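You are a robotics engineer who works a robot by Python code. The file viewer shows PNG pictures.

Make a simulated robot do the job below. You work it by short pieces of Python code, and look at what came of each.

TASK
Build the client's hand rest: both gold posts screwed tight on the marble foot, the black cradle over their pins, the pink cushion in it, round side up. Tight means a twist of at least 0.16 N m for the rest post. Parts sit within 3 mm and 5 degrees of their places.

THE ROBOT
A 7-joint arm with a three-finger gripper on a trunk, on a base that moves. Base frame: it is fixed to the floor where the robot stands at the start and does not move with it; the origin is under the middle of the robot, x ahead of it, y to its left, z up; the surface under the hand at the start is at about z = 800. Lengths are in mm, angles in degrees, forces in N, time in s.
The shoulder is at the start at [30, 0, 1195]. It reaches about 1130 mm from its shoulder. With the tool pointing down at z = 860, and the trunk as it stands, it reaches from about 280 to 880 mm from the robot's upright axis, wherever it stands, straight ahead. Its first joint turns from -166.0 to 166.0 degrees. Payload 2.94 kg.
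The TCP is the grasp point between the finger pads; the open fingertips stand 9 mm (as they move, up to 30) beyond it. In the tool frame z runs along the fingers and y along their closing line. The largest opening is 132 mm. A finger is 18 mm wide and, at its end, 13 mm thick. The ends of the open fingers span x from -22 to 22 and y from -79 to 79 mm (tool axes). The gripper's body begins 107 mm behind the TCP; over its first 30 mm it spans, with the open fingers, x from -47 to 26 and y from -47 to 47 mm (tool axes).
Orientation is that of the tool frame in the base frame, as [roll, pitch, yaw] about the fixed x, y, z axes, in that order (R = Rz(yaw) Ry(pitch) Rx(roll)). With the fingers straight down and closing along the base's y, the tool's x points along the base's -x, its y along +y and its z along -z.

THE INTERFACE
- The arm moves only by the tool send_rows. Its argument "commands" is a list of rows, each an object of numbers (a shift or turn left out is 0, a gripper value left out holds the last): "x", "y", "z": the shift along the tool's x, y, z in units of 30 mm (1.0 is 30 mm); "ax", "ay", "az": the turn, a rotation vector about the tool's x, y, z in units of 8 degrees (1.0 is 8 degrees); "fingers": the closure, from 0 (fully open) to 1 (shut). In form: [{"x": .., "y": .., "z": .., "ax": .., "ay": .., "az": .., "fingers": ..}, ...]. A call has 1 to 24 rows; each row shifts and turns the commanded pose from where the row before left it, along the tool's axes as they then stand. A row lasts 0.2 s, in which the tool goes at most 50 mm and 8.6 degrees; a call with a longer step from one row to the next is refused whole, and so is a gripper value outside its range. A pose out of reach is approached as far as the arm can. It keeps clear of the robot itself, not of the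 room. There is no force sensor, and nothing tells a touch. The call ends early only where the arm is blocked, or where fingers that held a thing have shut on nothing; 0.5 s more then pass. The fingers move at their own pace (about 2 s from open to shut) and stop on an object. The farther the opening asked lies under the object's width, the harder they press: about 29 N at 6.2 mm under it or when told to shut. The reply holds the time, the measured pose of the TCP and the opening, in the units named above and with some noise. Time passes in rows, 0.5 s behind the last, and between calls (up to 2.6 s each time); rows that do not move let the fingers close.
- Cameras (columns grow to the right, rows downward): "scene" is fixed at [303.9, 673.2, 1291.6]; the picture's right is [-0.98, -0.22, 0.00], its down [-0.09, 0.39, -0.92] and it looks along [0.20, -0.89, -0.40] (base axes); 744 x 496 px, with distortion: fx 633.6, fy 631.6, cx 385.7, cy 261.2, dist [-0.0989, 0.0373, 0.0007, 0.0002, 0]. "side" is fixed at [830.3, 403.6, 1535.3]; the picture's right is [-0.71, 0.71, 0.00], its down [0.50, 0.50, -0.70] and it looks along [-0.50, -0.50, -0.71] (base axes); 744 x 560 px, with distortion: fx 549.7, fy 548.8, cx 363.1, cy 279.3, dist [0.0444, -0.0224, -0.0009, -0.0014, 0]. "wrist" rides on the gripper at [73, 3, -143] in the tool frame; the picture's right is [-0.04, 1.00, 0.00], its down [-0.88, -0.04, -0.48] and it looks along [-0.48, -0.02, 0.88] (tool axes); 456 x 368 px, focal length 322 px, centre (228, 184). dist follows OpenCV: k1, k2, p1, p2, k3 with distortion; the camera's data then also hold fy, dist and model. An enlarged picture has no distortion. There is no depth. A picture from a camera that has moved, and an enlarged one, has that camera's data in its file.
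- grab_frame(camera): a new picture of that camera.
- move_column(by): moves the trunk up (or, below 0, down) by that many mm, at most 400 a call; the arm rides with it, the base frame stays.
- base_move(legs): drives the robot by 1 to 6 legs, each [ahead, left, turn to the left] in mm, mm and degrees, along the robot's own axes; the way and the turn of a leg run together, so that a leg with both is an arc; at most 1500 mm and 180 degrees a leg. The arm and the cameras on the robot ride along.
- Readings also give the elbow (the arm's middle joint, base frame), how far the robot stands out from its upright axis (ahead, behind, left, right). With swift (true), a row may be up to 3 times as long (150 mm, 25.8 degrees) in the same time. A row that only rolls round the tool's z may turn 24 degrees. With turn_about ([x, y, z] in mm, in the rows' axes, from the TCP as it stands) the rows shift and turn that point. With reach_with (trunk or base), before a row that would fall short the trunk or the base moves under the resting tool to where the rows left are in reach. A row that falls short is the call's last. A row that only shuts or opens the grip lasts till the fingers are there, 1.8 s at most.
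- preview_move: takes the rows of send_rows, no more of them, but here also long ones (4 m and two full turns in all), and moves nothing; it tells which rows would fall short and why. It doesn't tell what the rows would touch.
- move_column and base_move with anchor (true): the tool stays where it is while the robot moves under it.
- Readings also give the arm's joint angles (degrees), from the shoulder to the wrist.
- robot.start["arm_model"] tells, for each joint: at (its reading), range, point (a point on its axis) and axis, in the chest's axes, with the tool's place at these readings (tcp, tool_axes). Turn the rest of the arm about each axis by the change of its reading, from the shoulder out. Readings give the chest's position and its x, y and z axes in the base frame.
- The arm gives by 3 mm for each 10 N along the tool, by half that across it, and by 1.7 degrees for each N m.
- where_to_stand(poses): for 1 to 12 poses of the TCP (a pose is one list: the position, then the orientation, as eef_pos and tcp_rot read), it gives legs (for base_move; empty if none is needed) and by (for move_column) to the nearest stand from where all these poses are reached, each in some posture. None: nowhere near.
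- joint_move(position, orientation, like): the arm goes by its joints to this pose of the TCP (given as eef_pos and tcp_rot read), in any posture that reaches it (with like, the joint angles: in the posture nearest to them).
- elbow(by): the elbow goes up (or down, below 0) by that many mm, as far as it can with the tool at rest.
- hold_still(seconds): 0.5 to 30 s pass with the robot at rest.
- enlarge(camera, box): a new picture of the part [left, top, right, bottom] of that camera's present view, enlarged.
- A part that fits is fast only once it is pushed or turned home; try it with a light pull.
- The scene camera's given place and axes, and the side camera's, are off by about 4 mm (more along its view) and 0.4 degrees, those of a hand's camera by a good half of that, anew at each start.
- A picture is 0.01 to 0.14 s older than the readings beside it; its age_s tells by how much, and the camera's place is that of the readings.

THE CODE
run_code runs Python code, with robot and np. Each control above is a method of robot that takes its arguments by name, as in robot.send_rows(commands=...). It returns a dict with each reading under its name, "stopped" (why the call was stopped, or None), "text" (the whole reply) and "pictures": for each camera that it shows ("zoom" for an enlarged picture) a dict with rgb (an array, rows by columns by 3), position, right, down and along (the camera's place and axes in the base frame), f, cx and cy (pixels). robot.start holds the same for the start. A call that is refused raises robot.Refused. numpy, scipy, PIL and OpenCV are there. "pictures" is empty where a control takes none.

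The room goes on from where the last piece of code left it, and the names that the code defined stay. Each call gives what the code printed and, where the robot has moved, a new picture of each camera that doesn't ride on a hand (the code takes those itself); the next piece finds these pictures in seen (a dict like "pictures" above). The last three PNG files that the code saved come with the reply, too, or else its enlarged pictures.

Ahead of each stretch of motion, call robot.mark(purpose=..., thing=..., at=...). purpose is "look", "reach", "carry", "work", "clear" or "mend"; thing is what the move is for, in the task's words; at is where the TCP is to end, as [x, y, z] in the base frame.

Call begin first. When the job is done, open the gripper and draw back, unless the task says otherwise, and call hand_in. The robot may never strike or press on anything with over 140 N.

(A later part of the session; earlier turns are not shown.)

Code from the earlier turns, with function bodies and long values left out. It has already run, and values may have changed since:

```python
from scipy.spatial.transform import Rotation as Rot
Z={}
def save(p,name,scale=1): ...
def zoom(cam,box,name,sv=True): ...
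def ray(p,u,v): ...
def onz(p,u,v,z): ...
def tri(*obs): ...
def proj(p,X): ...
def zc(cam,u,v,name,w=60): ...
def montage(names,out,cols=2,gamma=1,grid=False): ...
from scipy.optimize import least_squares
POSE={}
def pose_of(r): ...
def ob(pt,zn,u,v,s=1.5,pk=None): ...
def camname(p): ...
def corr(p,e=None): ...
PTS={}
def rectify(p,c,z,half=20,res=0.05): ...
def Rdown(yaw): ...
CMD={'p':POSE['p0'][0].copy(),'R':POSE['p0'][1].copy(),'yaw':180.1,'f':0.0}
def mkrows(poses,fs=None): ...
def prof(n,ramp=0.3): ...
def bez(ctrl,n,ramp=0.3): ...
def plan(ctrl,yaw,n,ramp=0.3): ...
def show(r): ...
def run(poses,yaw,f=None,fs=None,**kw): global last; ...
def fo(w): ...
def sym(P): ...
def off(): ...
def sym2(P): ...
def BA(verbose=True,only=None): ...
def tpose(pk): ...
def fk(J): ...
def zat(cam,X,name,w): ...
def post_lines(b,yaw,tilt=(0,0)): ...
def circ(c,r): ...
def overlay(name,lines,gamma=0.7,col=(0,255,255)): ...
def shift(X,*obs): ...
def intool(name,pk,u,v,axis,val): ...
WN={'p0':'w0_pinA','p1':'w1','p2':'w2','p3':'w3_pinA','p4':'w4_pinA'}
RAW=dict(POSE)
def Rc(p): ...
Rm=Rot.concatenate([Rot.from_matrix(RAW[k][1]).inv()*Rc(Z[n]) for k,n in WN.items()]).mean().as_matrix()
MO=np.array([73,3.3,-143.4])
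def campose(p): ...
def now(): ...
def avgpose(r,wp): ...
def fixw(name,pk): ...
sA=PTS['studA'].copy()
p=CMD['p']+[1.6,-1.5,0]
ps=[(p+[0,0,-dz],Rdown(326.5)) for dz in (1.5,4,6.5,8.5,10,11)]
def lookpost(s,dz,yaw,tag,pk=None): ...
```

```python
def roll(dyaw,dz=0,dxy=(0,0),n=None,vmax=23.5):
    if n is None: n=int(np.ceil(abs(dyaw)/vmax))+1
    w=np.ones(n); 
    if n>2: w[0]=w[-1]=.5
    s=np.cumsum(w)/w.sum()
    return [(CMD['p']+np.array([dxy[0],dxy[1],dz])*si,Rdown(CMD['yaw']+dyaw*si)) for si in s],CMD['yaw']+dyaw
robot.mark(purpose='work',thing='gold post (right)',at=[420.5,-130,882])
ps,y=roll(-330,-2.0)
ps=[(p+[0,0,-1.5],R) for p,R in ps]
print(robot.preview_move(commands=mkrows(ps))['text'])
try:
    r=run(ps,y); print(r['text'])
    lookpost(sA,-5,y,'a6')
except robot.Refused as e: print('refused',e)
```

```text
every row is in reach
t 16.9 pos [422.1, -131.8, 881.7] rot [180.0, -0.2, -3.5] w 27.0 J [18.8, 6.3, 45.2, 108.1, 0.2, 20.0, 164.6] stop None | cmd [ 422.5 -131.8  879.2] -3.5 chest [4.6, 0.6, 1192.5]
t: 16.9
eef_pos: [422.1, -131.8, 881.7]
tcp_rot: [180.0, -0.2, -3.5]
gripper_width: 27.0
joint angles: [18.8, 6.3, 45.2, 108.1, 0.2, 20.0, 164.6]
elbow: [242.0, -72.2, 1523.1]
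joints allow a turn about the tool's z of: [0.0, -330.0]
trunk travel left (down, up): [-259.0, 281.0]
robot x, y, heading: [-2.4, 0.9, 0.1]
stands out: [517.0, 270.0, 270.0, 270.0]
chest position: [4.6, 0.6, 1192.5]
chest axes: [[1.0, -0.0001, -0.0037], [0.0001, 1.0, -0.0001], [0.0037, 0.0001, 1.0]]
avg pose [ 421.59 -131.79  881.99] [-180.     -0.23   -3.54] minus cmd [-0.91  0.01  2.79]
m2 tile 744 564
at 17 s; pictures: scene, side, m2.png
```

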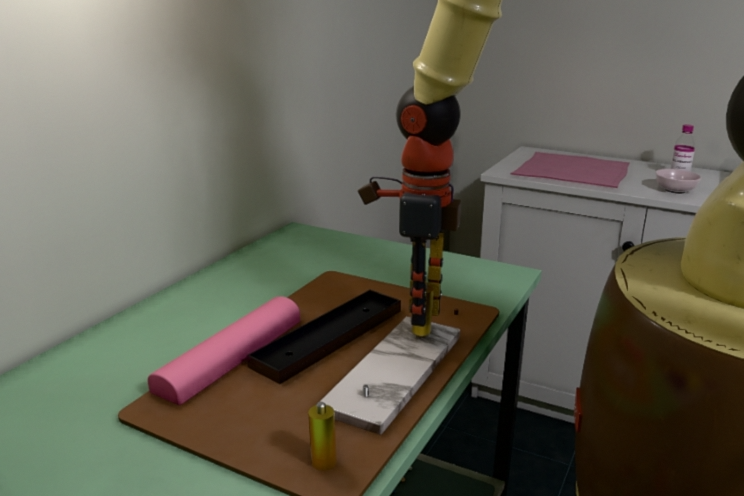

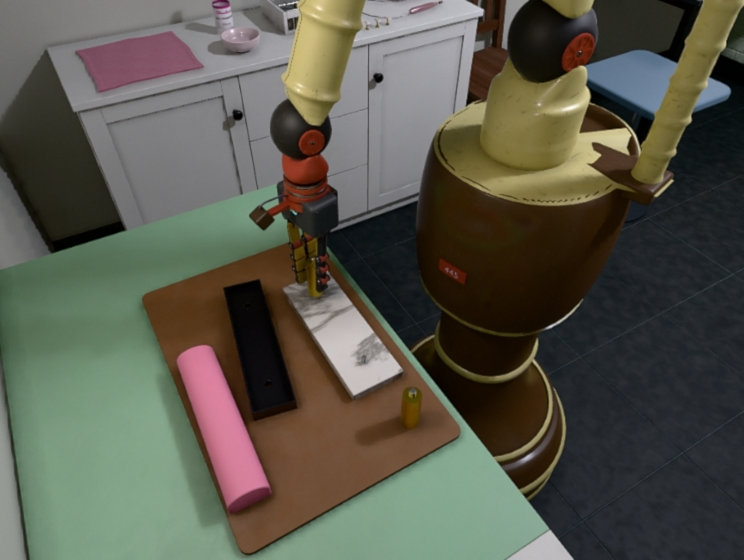

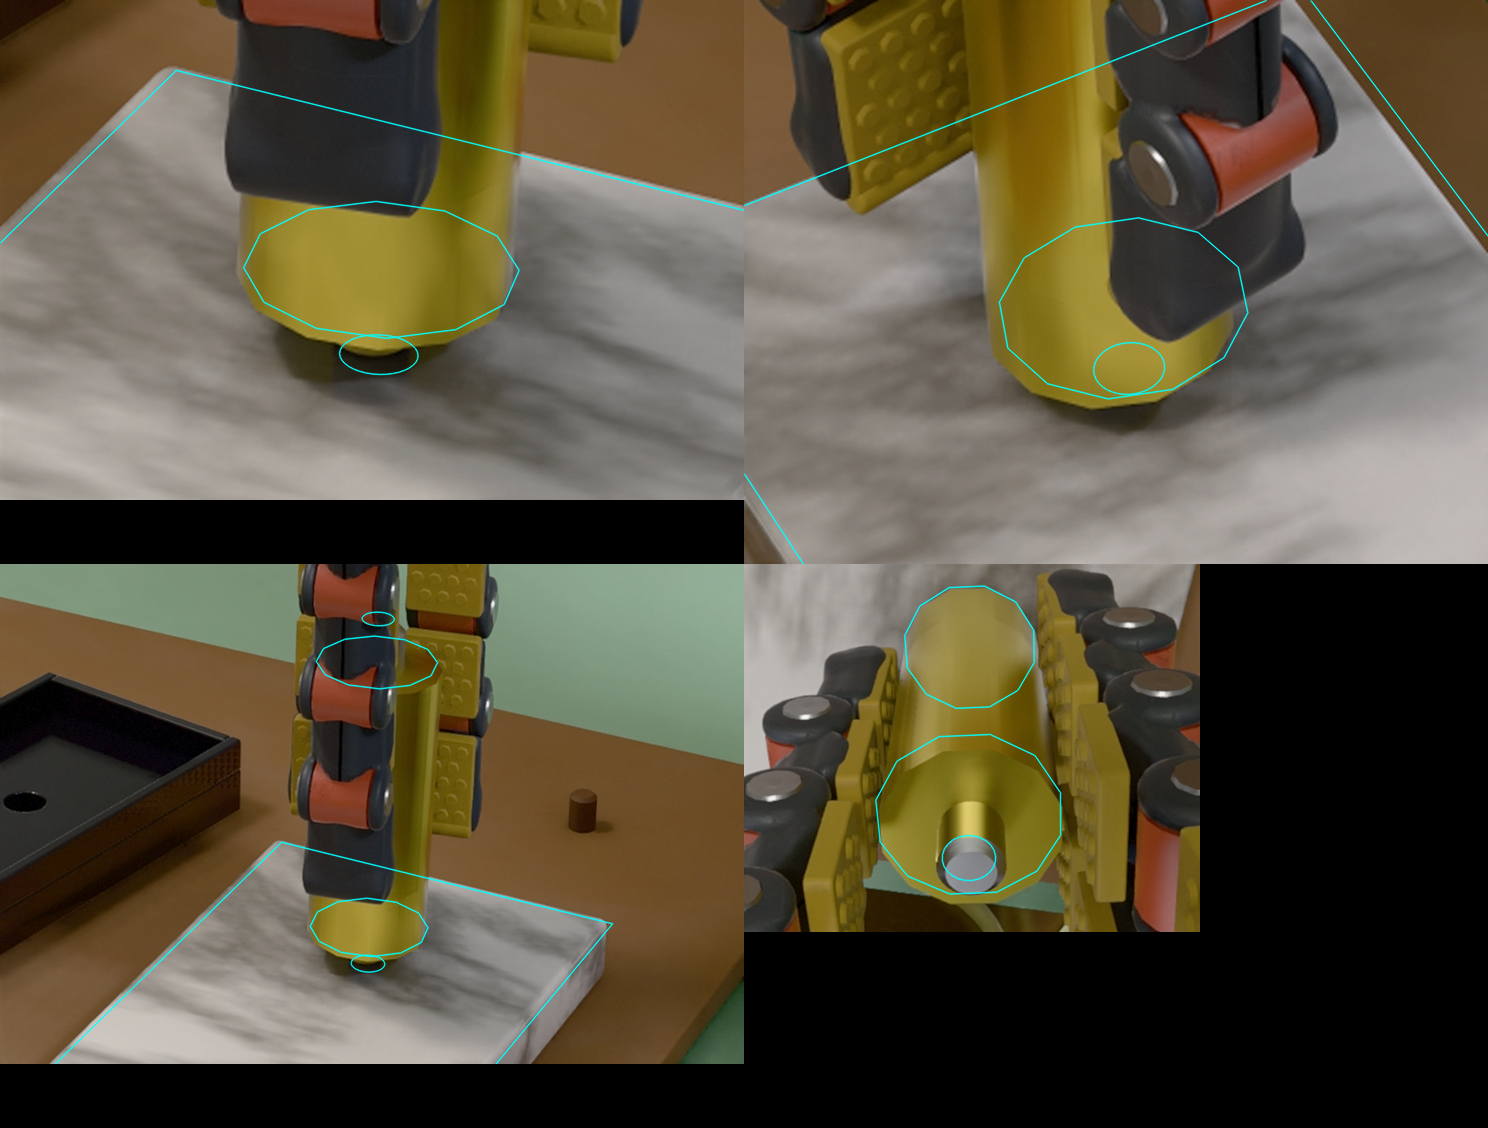

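```python
from scipy.ndimage import map_coordinates, gaussian_filter
def projN(q,X):
    V=X-q['position']; d=V@q['along']; return np.stack([q['cx']+q['f']*(V@q['right'])/d,q['cy']+q['f']*(V@q['down'])/d],-1)
def edgefit(model,x0,names,ranges=(14,8,4,3),prior=None,thr=1.5,step=6,gamma=.7):
    # model(x,q)-> (N,2,3) segments
    x=np.array(x0,float); ims={n:gaussian_filter(255*(np.asarray(Z[n]['rgb'])/255.)**gamma,(1,1,0)) for n in names}; qs={n:corr(Z[n]) for n in names}
    for rg in ranges:
        M=[]
        for n in names:
            q=qs[n]; im=ims[n]; H,W=im.shape[:2]; segs,vis=model(x,q); uv=projN(q,segs)
            I=[];T=[];Q=[];N=[]
            for i in np.where(vis)[0]:
                a,b=uv[i]; L=np.linalg.norm(b-a)
                if L<3: continue
                k=max(1,int(L/step)); ts=.1+.8*(np.arange(k)+.5)/k if L<200 else (np.arange(k)+.5)/k
                nn=np.array([-(b-a)[1],(b-a)[0]])/L; P=a+ts[:,None]*(b-a)
                ok=(P[:,0]>rg)&(P[:,0]<W-rg)&(P[:,1]>rg)&(P[:,1]<H-rg); P=P[ok];ts=ts[ok]
                if not len(P): continue
                ss=np.arange(-rg,rg+.01,.25); G=P[:,None]+ss[None,:,None]*nn
                val=np.stack([map_coordinates(im[...,c],[G[...,1]-.5,G[...,0]-.5],order=1) for c in range(3)],-1)
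                g=gaussian_filter(np.linalg.norm(np.gradient(val,.25,axis=1),axis=-1),(0,3)); j=g.argmax(1)
                ok=(g.max(1)>thr)&(j>1)&(j<len(ss)-2)
                for t_,p_,j_ in zip(ts[ok],P[ok],j[ok]): I.append(i);T.append(t_);Q.append(p_+ss[j_]*nn);N.append(nn)
            if I: M.append((q,np.array(I),np.array(T),np.array(Q),np.array(N)))
        def res(x):
            r=[]
            for q,I,T,Q,N in M:
                uv=projN(q,model(x,q)[0]); P=uv[I,0]+T[:,None]*(uv[I,1]-uv[I,0]); r.append(((P-Q)*N).sum(1))
            if prior is not None: r.append((x-x0)/np.array(prior))
            return np.concatenate(r)
        sol=least_squares(res,x,loss='cauchy',f_scale=max(.7,rg/5)); x=sol.x
    return x,(int((np.abs(sol.fun)<1).sum()),len(sol.fun))
MC0=(PTS['studA']+PTS['studB'])/2; d=PTS['studB']-PTS['studA']; MA0=np.degrees(np.arctan2(d[1],d[0])); ZM=PTS['mA1'][2]
def rz(a): return Rot.from_euler('z',a,degrees=True).as_matrix()
MD=[130,45,ZM,ZM-15]
def marble(x,q):
    hl,hw,zt,zb=MD if len(x)==3 else x[3:7]
    R=rz(x[2]); c=np.array([x[0],x[1],0]); C=np.array([[hl,hw],[-hl,hw],[-hl,-hw],[hl,-hw]]); Nn=np.array([[0,1,0],[-1,0,0],[0,-1,0],[1,0,0]])
    segs=[];vis=[]
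    for i in range(4):
        a,b=C[i],C[(i+1)%4]; a,b=a+(b-a)*.04,b+(a-b)*.04
        front=(R@Nn[i])@(q['position']-(c+R@[*a,zt]))>0
        for z,v in((zt,not front),(zb,front)): segs.append([c+R@[*a,z],c+R@[*b,z]]); vis.append(v)
    return np.array(segs),np.array(vis)
x,n=edgefit(marble,[MC0[0],MC0[1],MA0,130,45,ZM,ZM-15],['mA_sc','mA_sd','mB_sc','mB_sd'],prior=[1e-3,1e-3,1,1,1,1,1]); print(MC0,MA0,ZM,x,n)
MD[:]=[129.7,44.7,ZM-0.2,ZM-14.8]
M0,n=edgefit(marble,[MC0[0],MC0[1],MA0],['mA_sc','mA_sd','mB_sc','mB_sd']); print(M0,n)
MP=M0.copy()
def studs(m=None):
    m=MP if m is None else m
    c=MC0+[m[0]-M0[0],m[1]-M0[1],0]; u=rz(MA0+m[2]-M0[2])[:,0]; return c-85*u,c+85*u
def meas_marble(ranges=(22,14,8,4,3)):
    global MP
    zc('scene',433,330,'mAn_sc',70); zc('side',308,285,'mAn_sd',70); zc('scene',355,412,'mBn_sc',90); zc('side',378,383,'mBn_sd',70)
    MP,n=edgefit(marble,MP,['mAn_sc','mAn_sd','mBn_sc','mBn_sd'],ranges=ranges); print('marble',MP-M0,n,studs()); return MP
meas_marble()
def post(x,q):
    b=np.array(x[:3]); R=Rot.from_rotvec(np.radians([x[4],x[5],0])).as_matrix()@rz(x[3])
    a=np.radians(15+30*np.arange(12)); V=np.stack([14*np.cos(a),14*np.sin(a),0*a],1)@R.T+b; ax=R[:,2]
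    an=a+np.radians(15); Nn=np.stack([np.cos(an),np.sin(an),0*a],1)@R.T
    fr=((q['position']-V)*Nn).sum(1)>0; V2=np.roll(V,-1,0); Pn=(V-b)*3.6/14+b+81.1*ax
    segs=np.concatenate([np.stack([V,V2],1),np.stack([V,V2],1)+70*ax,np.stack([V,V+70*ax],1),np.stack([Pn,np.roll(Pn,-1,0)],1)])
    vis=np.r_[fr,np.ones(12,bool),fr!=np.roll(fr,1),np.ones(12,bool)]
    return segs,vis
def ov(name,*mx,gamma=.7):
    L=[]
    for m,x in mx:
        s,v=m(np.array(x),corr(Z[name])); L+=list(s[v])
    return overlay(name,L,gamma)
for tag,x0 in (('a5',[*sA+[0,0,-3],326.5,0,0]),('a6',[*sA+[.7,-1.2,-6.7],-3.5,0,0])):
    x,n=edgefit(post,x0,[tag+'_sc',tag+'_sd',tag+'_sc2'],ranges=(6,4,3)); print(tag,x[:3]-sA,x[3:],n)
montage([ov('a6_sc',(post,x),(marble,MP)),ov('a6_sd',(post,x),(marble,MP)),ov('a6_sc2',(post,x),(marble,MP)),ov('mBn_sd',(marble,MP))],'m2')
def post_in_hand(n,pk,zb=51,dyaw=0,ranges=(14,8,4,3),xy=(0,0)):
    t,R=POSE[pk]; yaw=np.degrees(np.arctan2(R[1,0],R[0,0]))
    x,k=edgefit(post,[*(t+R@[xy[0],xy[1],zb]),yaw+dyaw,0,0],[n],ranges=ranges,step=4)
    ax=Rot.from_rotvec(np.radians([x[4],x[5],0])).as_matrix()[:,2]
    print(n,'in hand: bottom',R.T@(x[:3]-t),'top',R.T@(x[:3]+70*ax-t),'yaw',round(x[3]-yaw,2),k); return x
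for n,pk in (('w3_pinA','p3'),('w4_pinA','p4'),('a5_w','a5'),('a6_w','a6')): xx=post_in_hand(n,pk)
save(Z[ov('a6_w',(post,xx))],'w',2)
```

```text
[442.2  -47.74 836.92] 74.83217527390498 822.0444272699762 [442.2  -47.74  74.84 129.33  44.49 822.35 807.18] (485, 500)
[442.18 -48.08  74.8 ] (332, 481)
marble [ 0.52 -0.98  0.29] (284, 409) (array([ 420.9 , -130.87,  836.92]), array([464.53,  33.44, 836.92]))
a5 [ 0.46 -0.41 -3.38] [324.54   0.26  -0.09] (311, 347)
a6 [ 0.83 -1.53 -7.3 ] [-5.73 -0.17 -0.51] (179, 256)
m2 tile 744 564
w3_pinA in hand: bottom [-0.96  0.22 51.04] top [ -0.87   0.28 -18.96] yaw -0.83 (225, 241)
w4_pinA in hand: bottom [-0.85  0.28 50.67] top [ -0.69   0.3  -19.33] yaw -0.78 (238, 265)
a5_w in hand: bottom [-0.84  0.26 50.66] top [ -0.68   0.32 -19.34] yaw -0.66 (244, 267)
a6_w in hand: bottom [-0.3   0.27 50.97] top [ -1.91   0.21 -19.01] yaw -0.77 (239, 264)
at 17 s; pictures: m2.png, w.png
```

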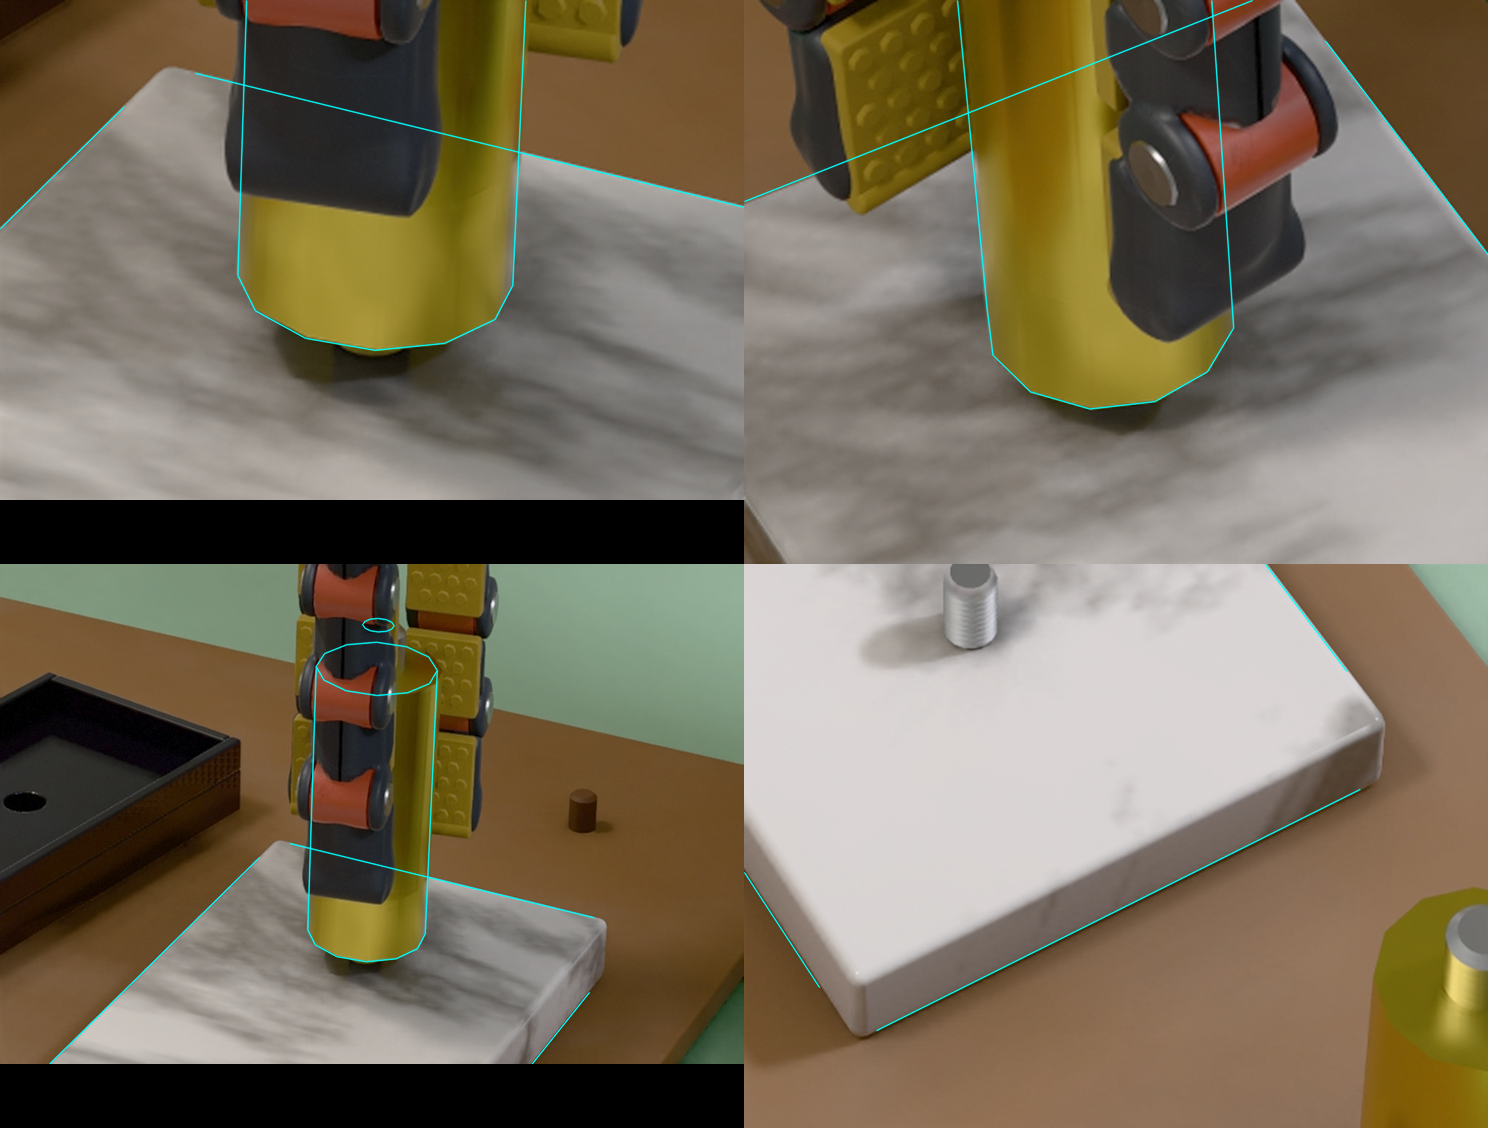

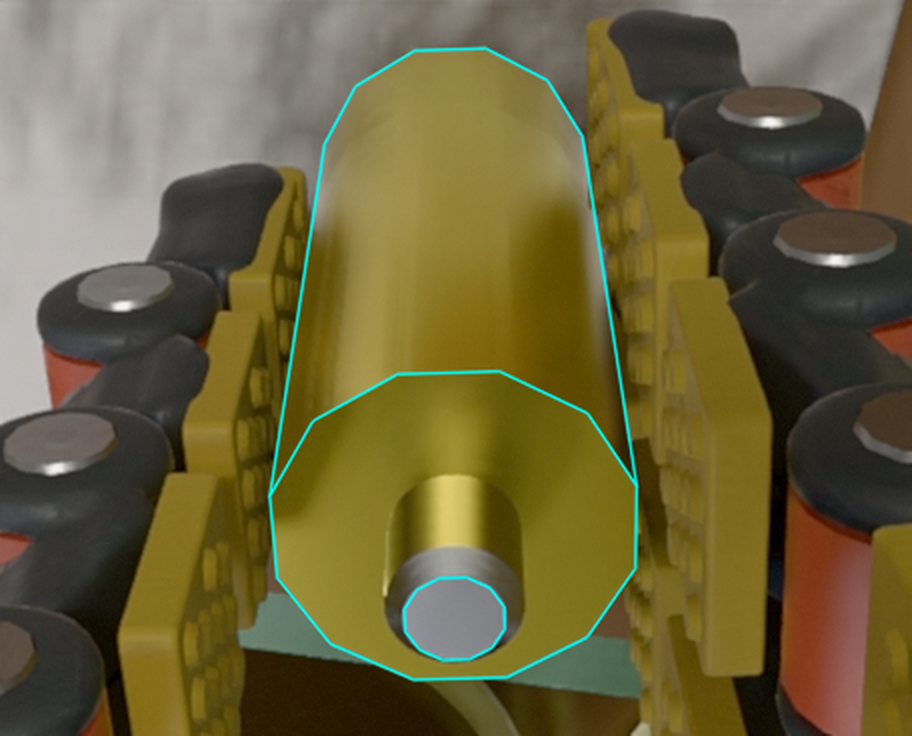

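```python
def grip(w): return run([(CMD['p'],CMD['R'])],CMD['yaw'],f=fo(w))
def wlook(tag,zb=51,dyaw=0,ranges=(20,12,8,4,3)):
    zc('wrist',228,175,tag+'_w',150); POSE[tag]=avgpose(last,Z[tag+'_w']); fixw(tag+'_w',tag); print('avg',POSE[tag][0],'minus cmd',POSE[tag][0]-CMD['p'])
    return post_in_hand(tag+'_w',tag,zb,dyaw,ranges)
def flook(tag,s,dz,yaw,ranges=(14,8,4,3)):
    zat('scene',s+[0,0,-3],tag+'_sc',48); zat('side',s+[0,0,-3],tag+'_sd',40); zat('scene',s+[0,0,25],tag+'_sc2',120); zat('side',s+[0,0,25],tag+'_sd2',70)
    x,n=edgefit(post,[*s+[0,0,dz],yaw,0,0],[tag+k for k in('_sc','_sd','_sc2','_sd2')],ranges=ranges,prior=[2,2,2,1,.3,.3]); print(tag,'post',x[:3],'rel stud',x[:3]-s,x[3:],n); return x
def both(tag,s,dz,yaw,zb=51,dyaw=0):
    xw=wlook(tag,zb,dyaw); x=flook(tag,s,dz,yaw)
    montage([ov(tag+'_sc',(post,x),(marble,MP)),ov(tag+'_sd',(post,x),(marble,MP)),ov(tag+'_sc2',(post,x),(marble,MP)),ov(tag+'_w',(post,xw))],'m2'); return x,xw
grip(42); meas_marble((8,4,3)); both('a7',studs()[0],-7.3,-4.5,50)
ps,y=roll(330); run(ps,y); both('a8',studs()[0],-7.3,-4.5,50)
```

```text
t 17.9 pos [420.6, -131.4, 881.5] rot [-180.0, 0.0, -3.7] w 42.4 J [18.9, 6.3, 45.2, 108.1, 0.3, 20.2, 164.6] stop None | cmd [ 422.5 -131.8  879.2] -3.5 chest [4.4, 0.3, 1192.5]
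marble [ 0.45 -1.1   0.28] (296, 423) (array([ 420.82, -130.98,  836.92]), array([464.49,  33.31, 836.92]))
avg [ 419.81 -132.17  881.99] minus cmd [-2.69 -0.37  2.79]
a7_w in hand: bottom [ 0.45 -0.66 52.91] top [  0.44  -0.87 -17.09] yaw 0.19 (256, 269)
a7 post [ 420.75 -130.83  828.1 ] rel stud [-0.07  0.15 -8.82] [-4.8   0.12  0.09] (379, 467)
m2 tile 744 564
t 21.5 pos [421.6, -132.7, 880.3] rot [179.8, 0.0, -33.6] w 42.4 J [18.7, 7.0, 44.3, 108.5, -0.6, 19.9, -164.5] stop None | cmd [ 422.5 -131.8  879.2] -33.5 chest [4.6, 0.3, 1192.5]
avg [ 420.94 -132.52  880.53] minus cmd [-1.56 -0.72  1.33]
a8_w in hand: bottom [-0.65 -0.64 52.21] top [ -0.5   -0.42 -17.79] yaw 0.08 (258, 276)
a8 post [ 420.8  -130.88  828.07] rel stud [-0.02  0.11 -8.85] [-4.76  0.18 -0.1 ] (459, 533)
m2 tile 744 564
at 22 s; pictures: scene, side, m2.png
```

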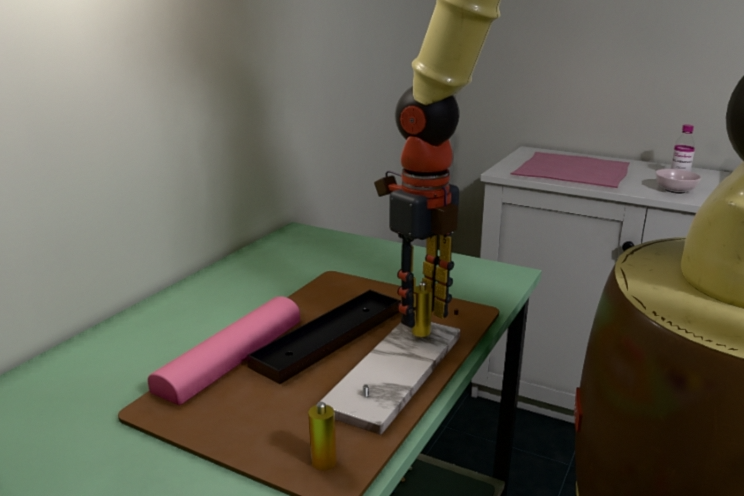

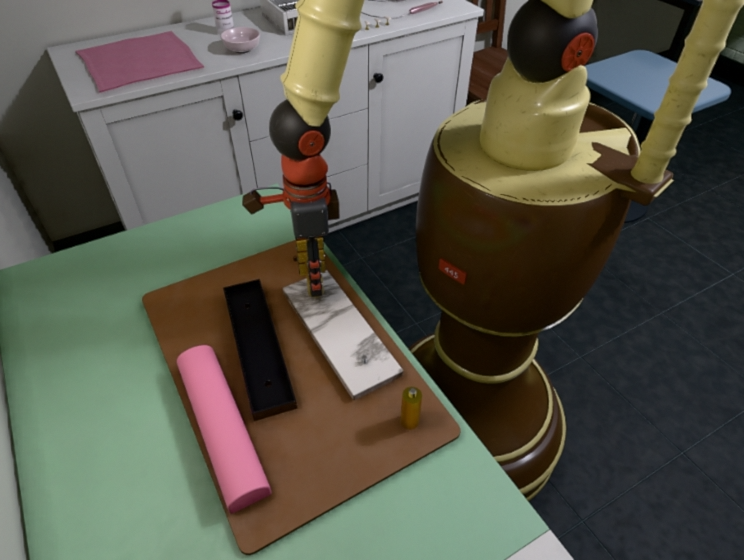

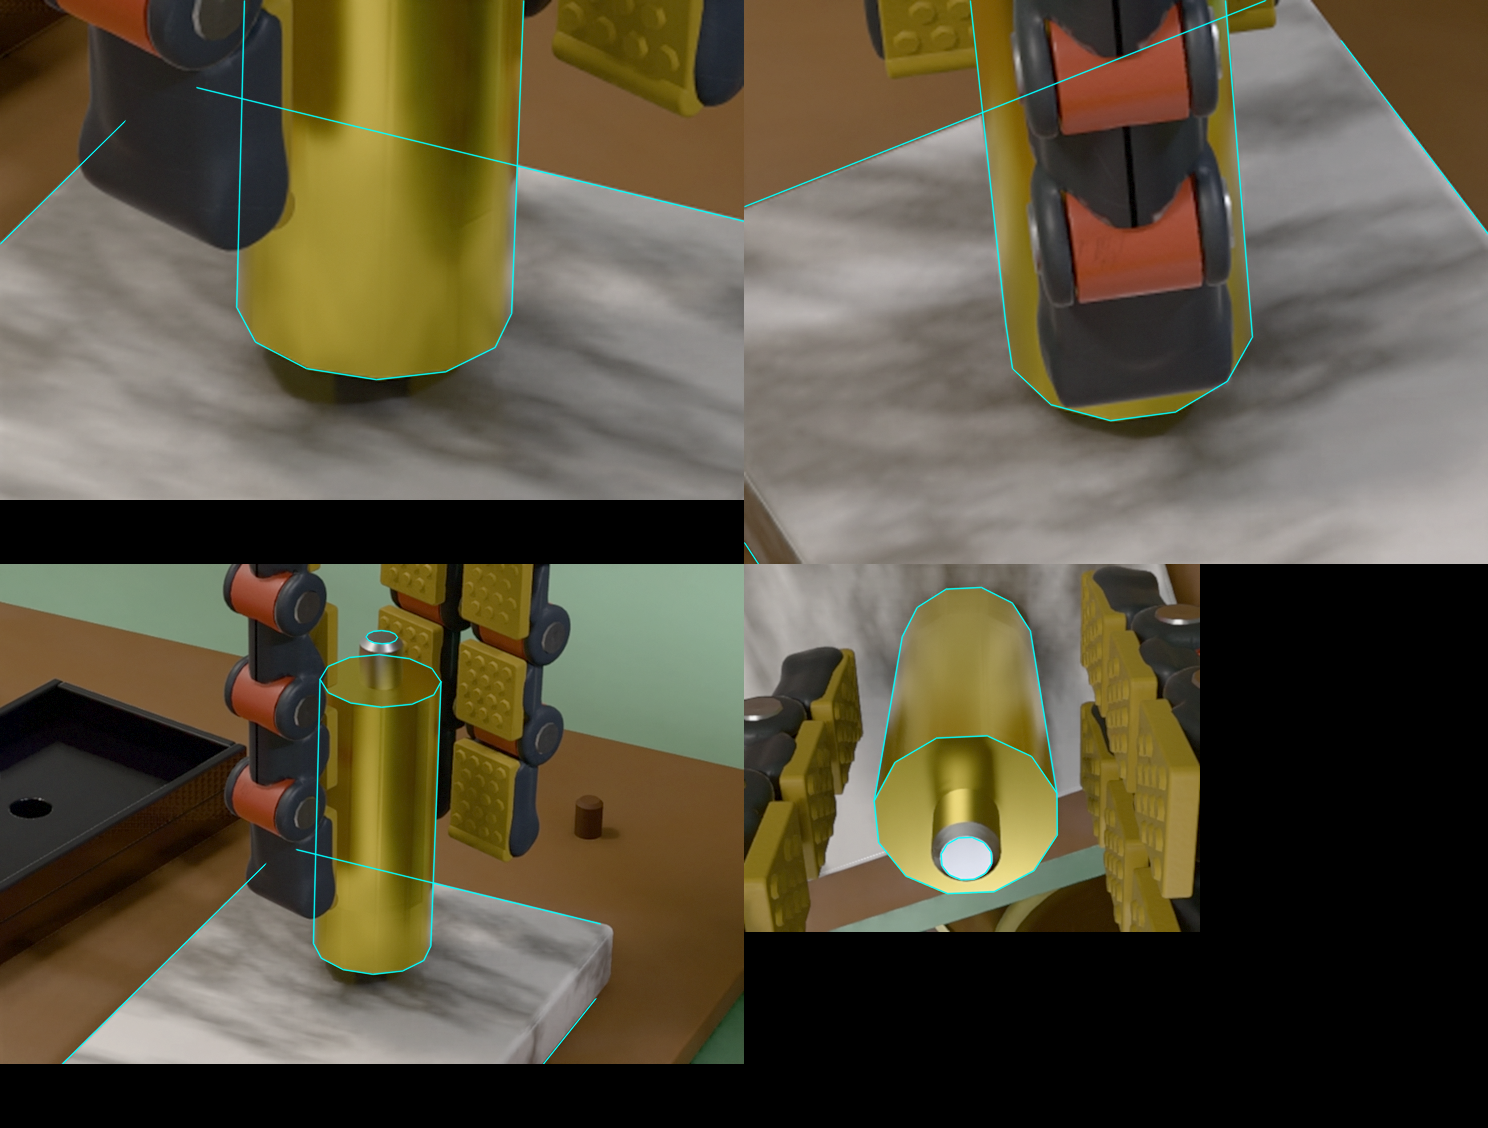

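```python
p=CMD['p']+[0.2,0.9,0]
run([(p,CMD['R'])]*2,CMD['yaw'],fs=[fo(34),fo(20)])
ps,y=roll(-165,-1.0)
ps=[(p+[0,0,-2.2],R) for p,R in ps]
run(ps,y)
meas_marble(); both('a9',studs()[0],-10,y-1,51)
```

```text
t 23.5 pos [421.1, -131.8, 880.6] rot [179.9, 0.0, -33.4] w 27.0 J [18.6, 7.1, 44.3, 108.5, -0.2, 20.1, -164.8] stop None | cmd [ 422.7 -130.9  879.2] -33.5 chest [4.1, 0.2, 1192.5]
Traceback (most recent call last):
  File "code26", line 6, in <module>
    run(ps,y)
    ~~~^^^^^^
  File "code7", line 47, in run
    r=robot.send_rows(commands=mkrows(poses,fs),**kw); last=r; LOG.append(r)
Refused: row 1 steps farther than a row can; nothing moved
at 24 s; pictures: scene, side
```

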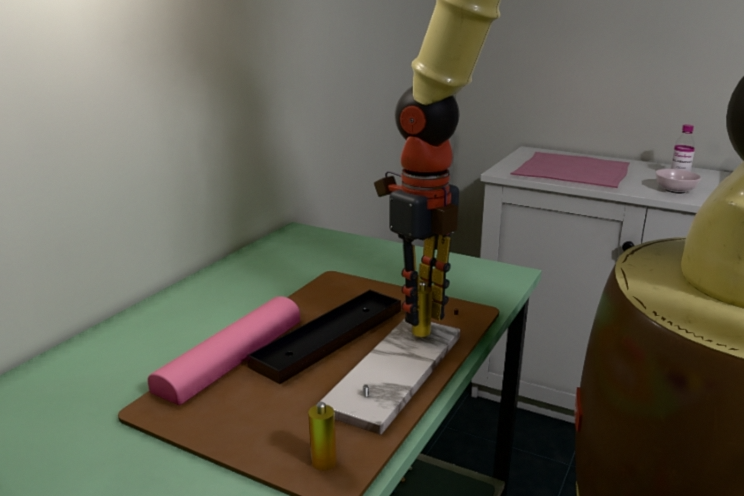

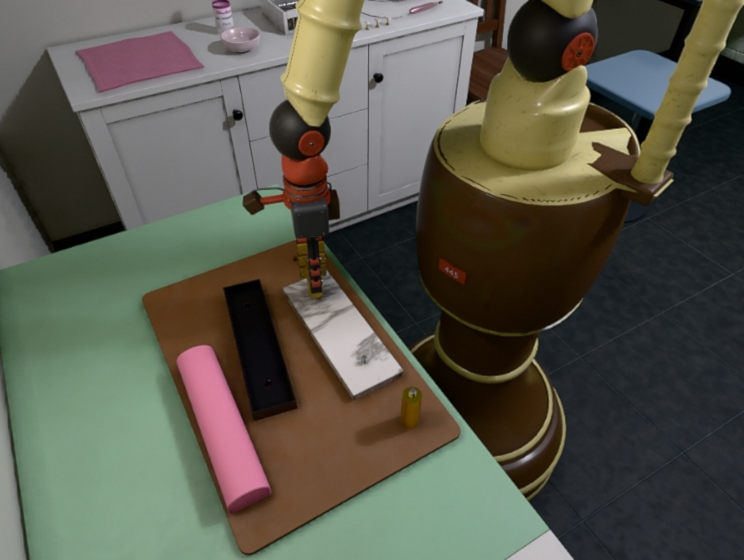

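```python
def screw(dyaw,press,feed,n=None):
    ps,y=roll(dyaw,-feed,n=n)
    ps=([(CMD['p']+[0,0,-press],CMD['R'])] if press else [])+[(p+[0,0,-press],R) for p,R in ps]
    return run(ps,y)
screw(-165,2.2,1.0)
meas_marble(); both('a9',studs()[0],-10,CMD['yaw']-1,51)
```

```text
t 25.9 pos [421.4, -132.3, 879.5] rot [-179.9, -0.2, 161.8] w 27.0 J [18.6, 7.4, 44.1, 108.4, 0.1, 20.1, -0.5] stop None | cmd [ 422.7 -130.9  876. ] 161.5 chest [3.7, -0.1, 1193.9]
marble [ 0.51 -1.07  0.29] (280, 419) (array([ 420.89, -130.96,  836.92]), array([464.53,  33.35, 836.92]))
avg [ 421.34 -131.71  880.07] minus cmd [-1.36 -0.81  4.07]
a9_w in hand: bottom [ 0.33  0.26 51.47] top [  0.79   0.21 -18.53] yaw -2.59 (232, 265)
a9 post [ 420.72 -131.01  827.32] rel stud [-0.17 -0.06 -9.6 ] [158.85   0.33   1.24] (277, 369)
m2 tile 744 564
at 26 s; pictures: scene, side, m2.png
```

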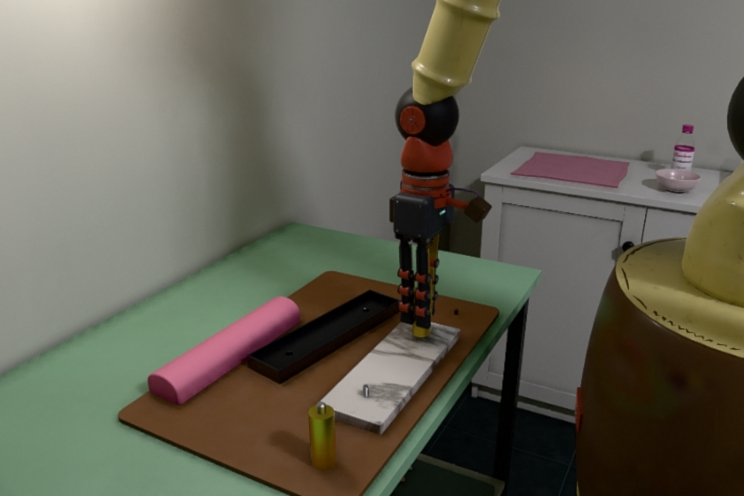

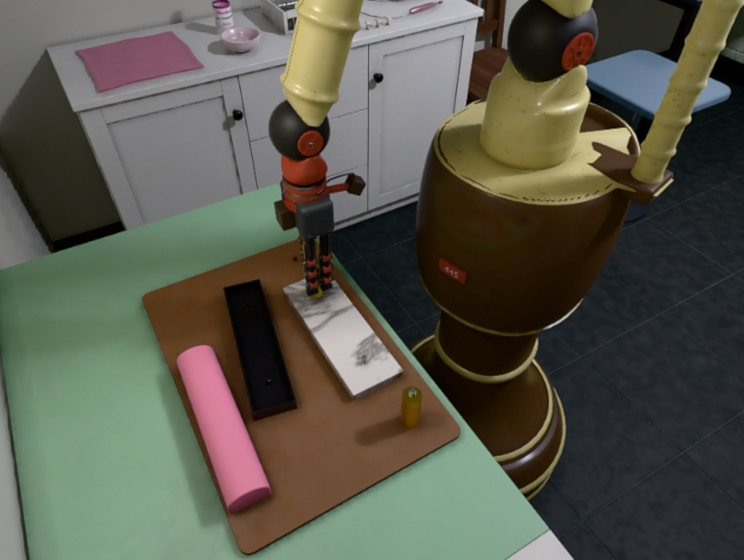

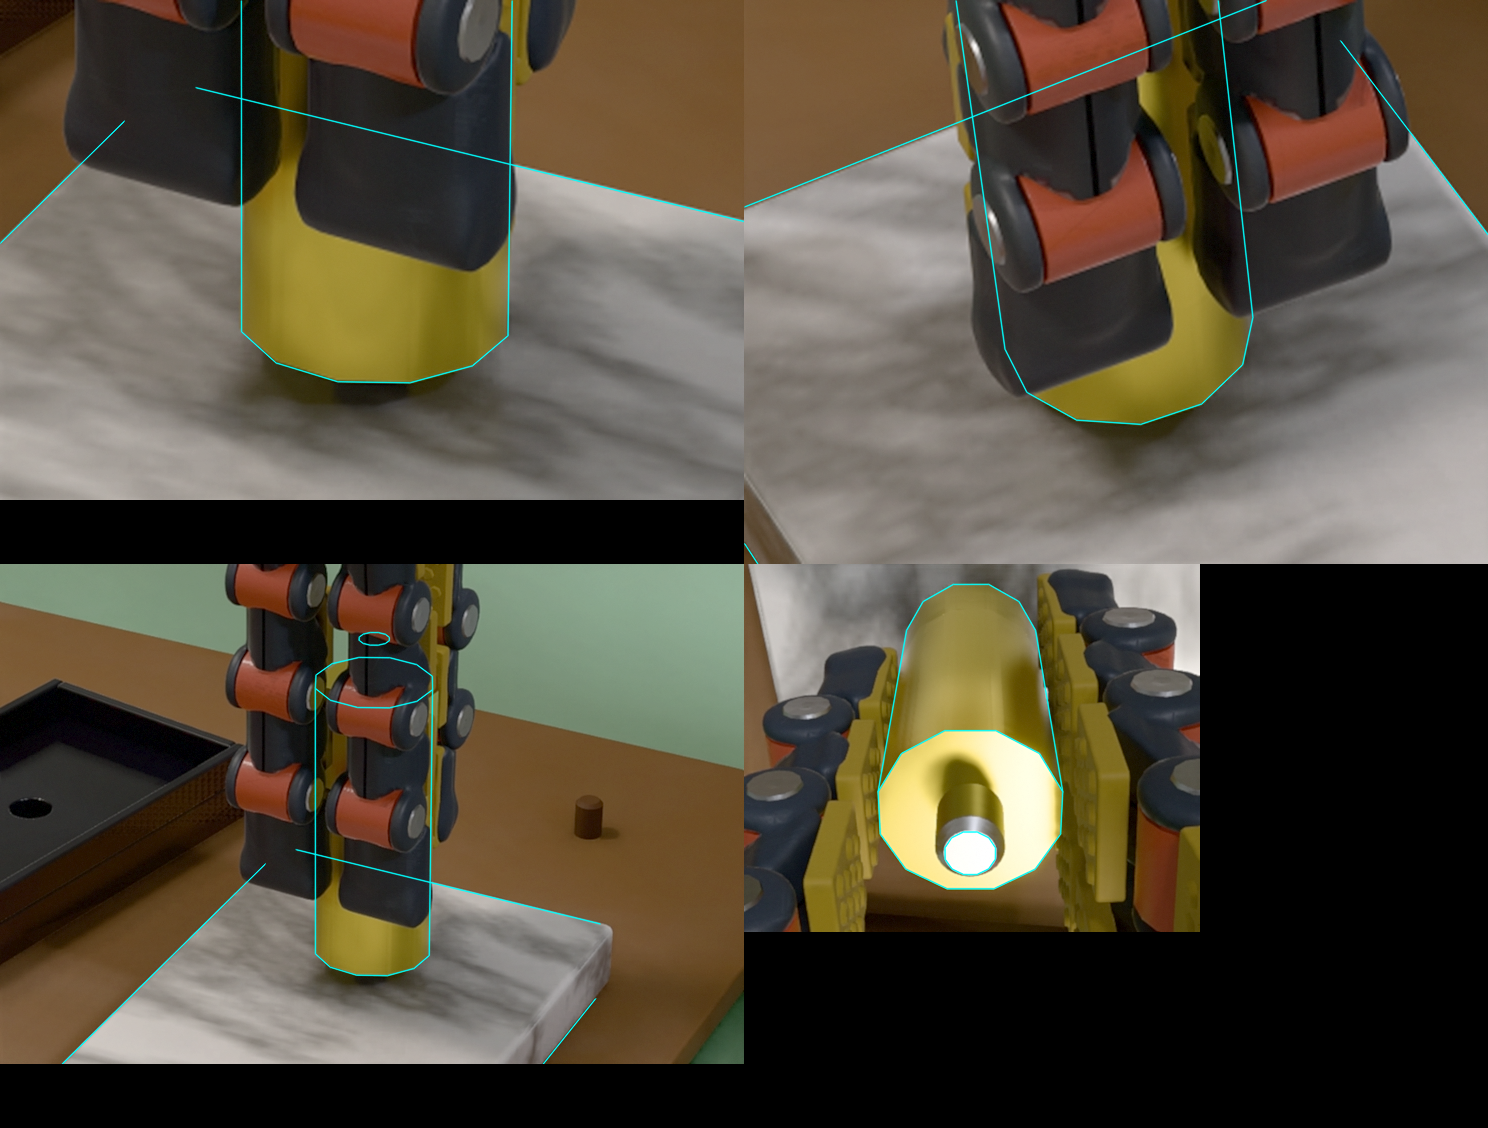

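```python
screw(-165,0,0.7)
meas_marble((8,4,3)); both('a10',studs()[0],-10.3,CMD['yaw']-2,51)
```

```text
t 28.4 pos [421.4, -131.6, 878.7] rot [179.9, 0.0, -3.7] w 27.0 J [18.8, 7.3, 44.3, 108.5, 0.4, 19.7, 164.5] stop None | cmd [ 422.7 -130.9  875.3] -3.5 chest [4.9, 0.7, 1193.6]
marble [ 0.6  -1.08  0.31] (299, 424) (array([ 421.  , -130.97,  836.92]), array([464.6 ,  33.34, 836.92]))
avg [ 420.78 -131.37  879.2 ] minus cmd [-1.92 -0.47  3.9 ]
a10_w in hand: bottom [ 0.25  0.26 52.02] top [  0.34   0.12 -17.98] yaw -2.53 (227, 253)
a10 post [ 420.99 -130.93  826.86] rel stud [ -0.01   0.04 -10.06] [-5.49  0.16 -0.02] (416, 486)
m2 tile 744 564
at 28 s; pictures: scene, side, m2.png
```

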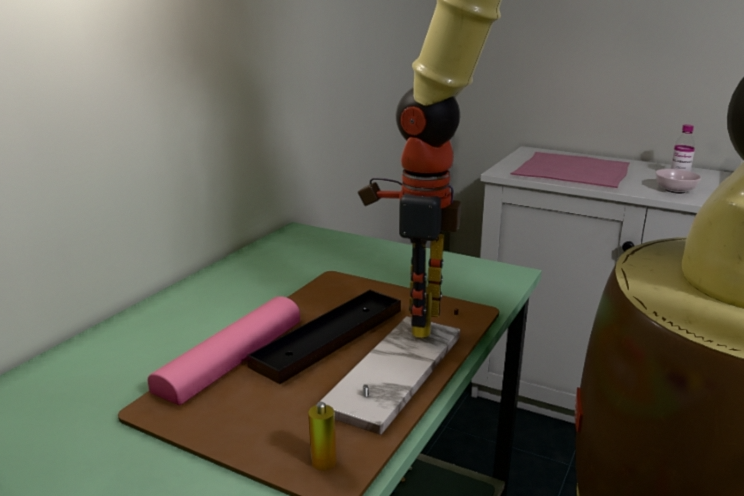

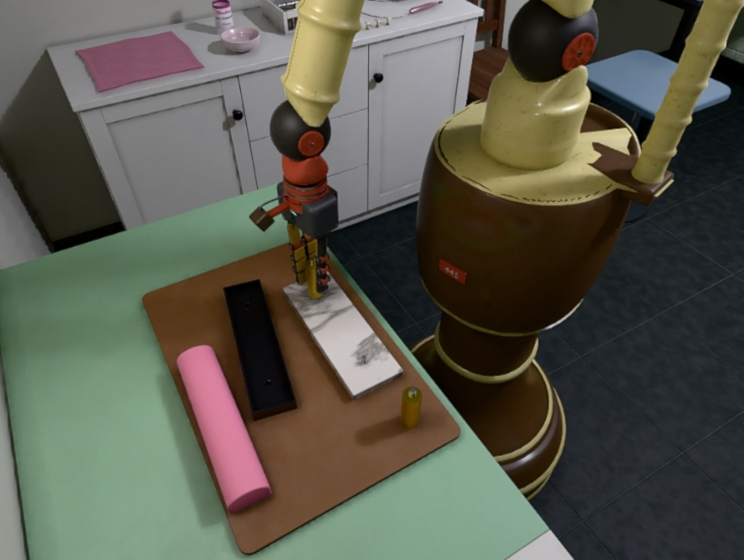

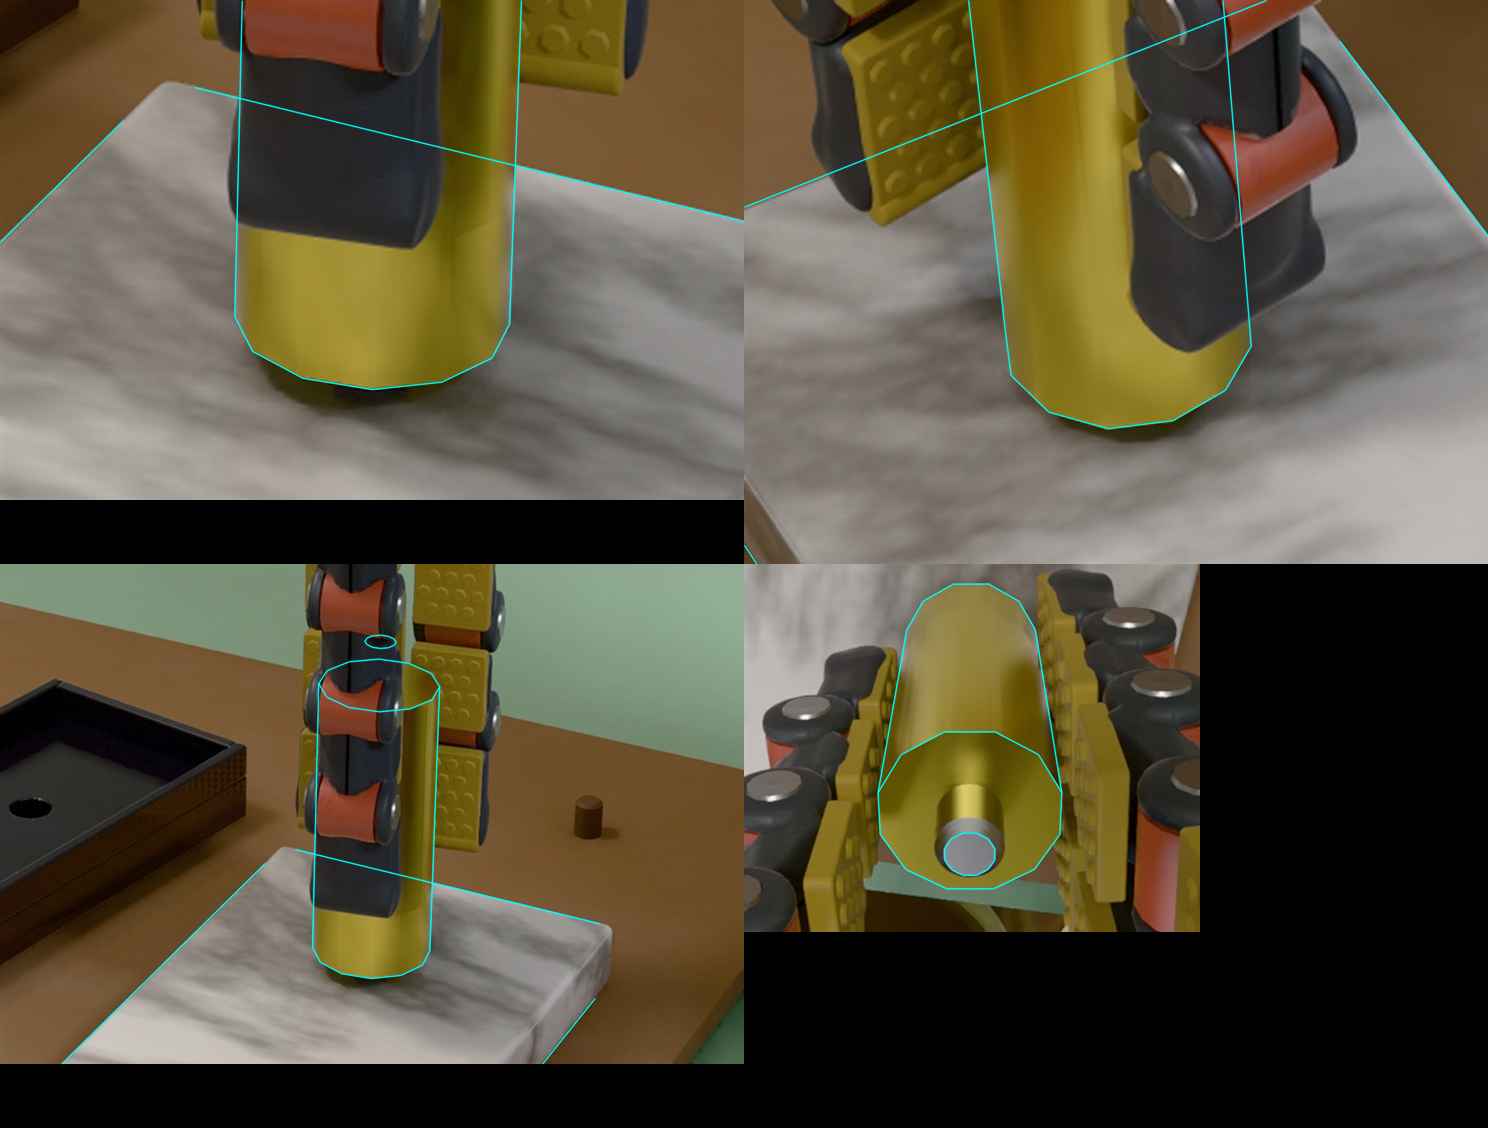

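```python
def ncc(a,b,m):
    a=a.mean(2);b=b.mean(2); a=gaussian_filter(a,2)-gaussian_filter(a,15); b=gaussian_filter(b,2)-gaussian_filter(b,15); return np.corrcoef(a[m],b[m])[0,1]
for s,a,b in ((PTS['studA'],'studA_sc','studA_sd'),(PTS['studB'],'studB_sc','studB_sd')):
    c=s+[-14,6,0]; zs=np.arange(-15.6,-13,.1); sc=[]
    for dz in zs:
        A=rectify(Z[a],c,s[2]+dz,8,.1).astype(float);B=rectify(Z[b],c,s[2]+dz,8,.1).astype(float); m=np.zeros(A.shape[:2],bool); m[10:-30,10:-30]=1; sc.append(ncc(A,B,m))
    print(zs[np.argmax(sc)],max(sc))
def rewind(dyaw=330,dz=0,dxy=(0,0),w=40,close=20):
    ps,y=roll(dyaw,dz,dxy)
    ps=[(CMD['p'],CMD['R'])]+ps; fs=[fo(w)]+[None]*(len(ps)-1)
    if close: ps+=[ps[-1]]*2; fs+=[None,fo(close)]
    return run(ps,y,fs=fs)
rewind(329,2.0); screw(-329,0,1.6)
meas_marble((8,4,3)); x,_=both('a11',studs()[0],-11.2,CMD['yaw']-2,51)
if abs(x[2]-sA[2]+11.2)<.3 and abs(MP[2]-M0[2])<1.5:
    rewind(329,0.4); screw(-329,0,1.55)
    meas_marble((8,4,3)); x,_=both('a12',studs()[0],-12.35,CMD['yaw']-2,51)
```

```text
-13.900000000000006 0.9828223283393763
-14.000000000000005 0.9958497925507057
t 34.2 pos [421.6, -130.4, 878.8] rot [179.8, -0.1, -34.5] w 26.9 J [18.5, 7.6, 43.7, 109.0, -0.5, 19.4, -163.6] stop None | cmd [ 422.7 -130.9  877.3] -34.5 chest [5.0, -0.9, 1194.0]
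t 37.6 pos [421.2, -131.6, 877.5] rot [-179.9, 0.1, -3.6] w 26.9 J [18.7, 7.8, 44.1, 108.4, 0.2, 19.8, 164.7] stop None | cmd [ 422.7 -130.9  875.7] -3.5 chest [4.0, -0.4, 1194.7]
marble [ 0.53 -1.24  0.29] (288, 411) (array([ 420.9 , -131.13,  836.92]), array([464.56,  33.17, 836.92]))
avg [ 421.1  -130.58  877.73] minus cmd [-1.6   0.32  2.03]
a11_w in hand: bottom [ 0.04  0.32 51.34] top [ -0.11   0.11 -18.66] yaw -1.98 (240, 257)
a11 post [ 420.89 -131.08  825.73] rel stud [ -0.01   0.05 -11.19] [-5.41  0.08  0.06] (419, 487)
m2 tile 744 564
t 43.3 pos [422.3, -131.9, 876.6] rot [179.8, 0.0, -34.3] w 27.3 J [18.7, 7.7, 44.2, 108.5, -0.3, 19.4, -164.0] stop None | cmd [ 422.7 -130.9  876.1] -34.5 chest [5.7, -0.1, 1193.6]
t 46.7 pos [422.0, -130.6, 875.2] rot [-179.9, 0.0, -3.6] w 27.3 J [18.8, 7.6, 44.6, 108.2, 0.4, 19.4, 164.4] stop None | cmd [ 422.7  -130.9   874.55] -3.5 chest [5.7, -0.2, 1193.6]
marble [ 0.54 -1.35  0.29] (315, 421) (array([ 420.91, -131.23,  836.92]), array([464.57,  33.07, 836.92]))
avg [ 421.43 -131.41  875.38] minus cmd [-1.27 -0.51  0.83]
a12_w in hand: bottom [-0.65  0.34 50.48] top [ -0.63   0.14 -19.52] yaw -1.54 (238, 264)
a12 post [ 420.88 -131.2   824.54] rel stud [ -0.04   0.03 -12.38] [-6.52  0.23  0.05] (407, 475)
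m2 tile 744 564
at 47 s; pictures: scene, side, m2.png
```

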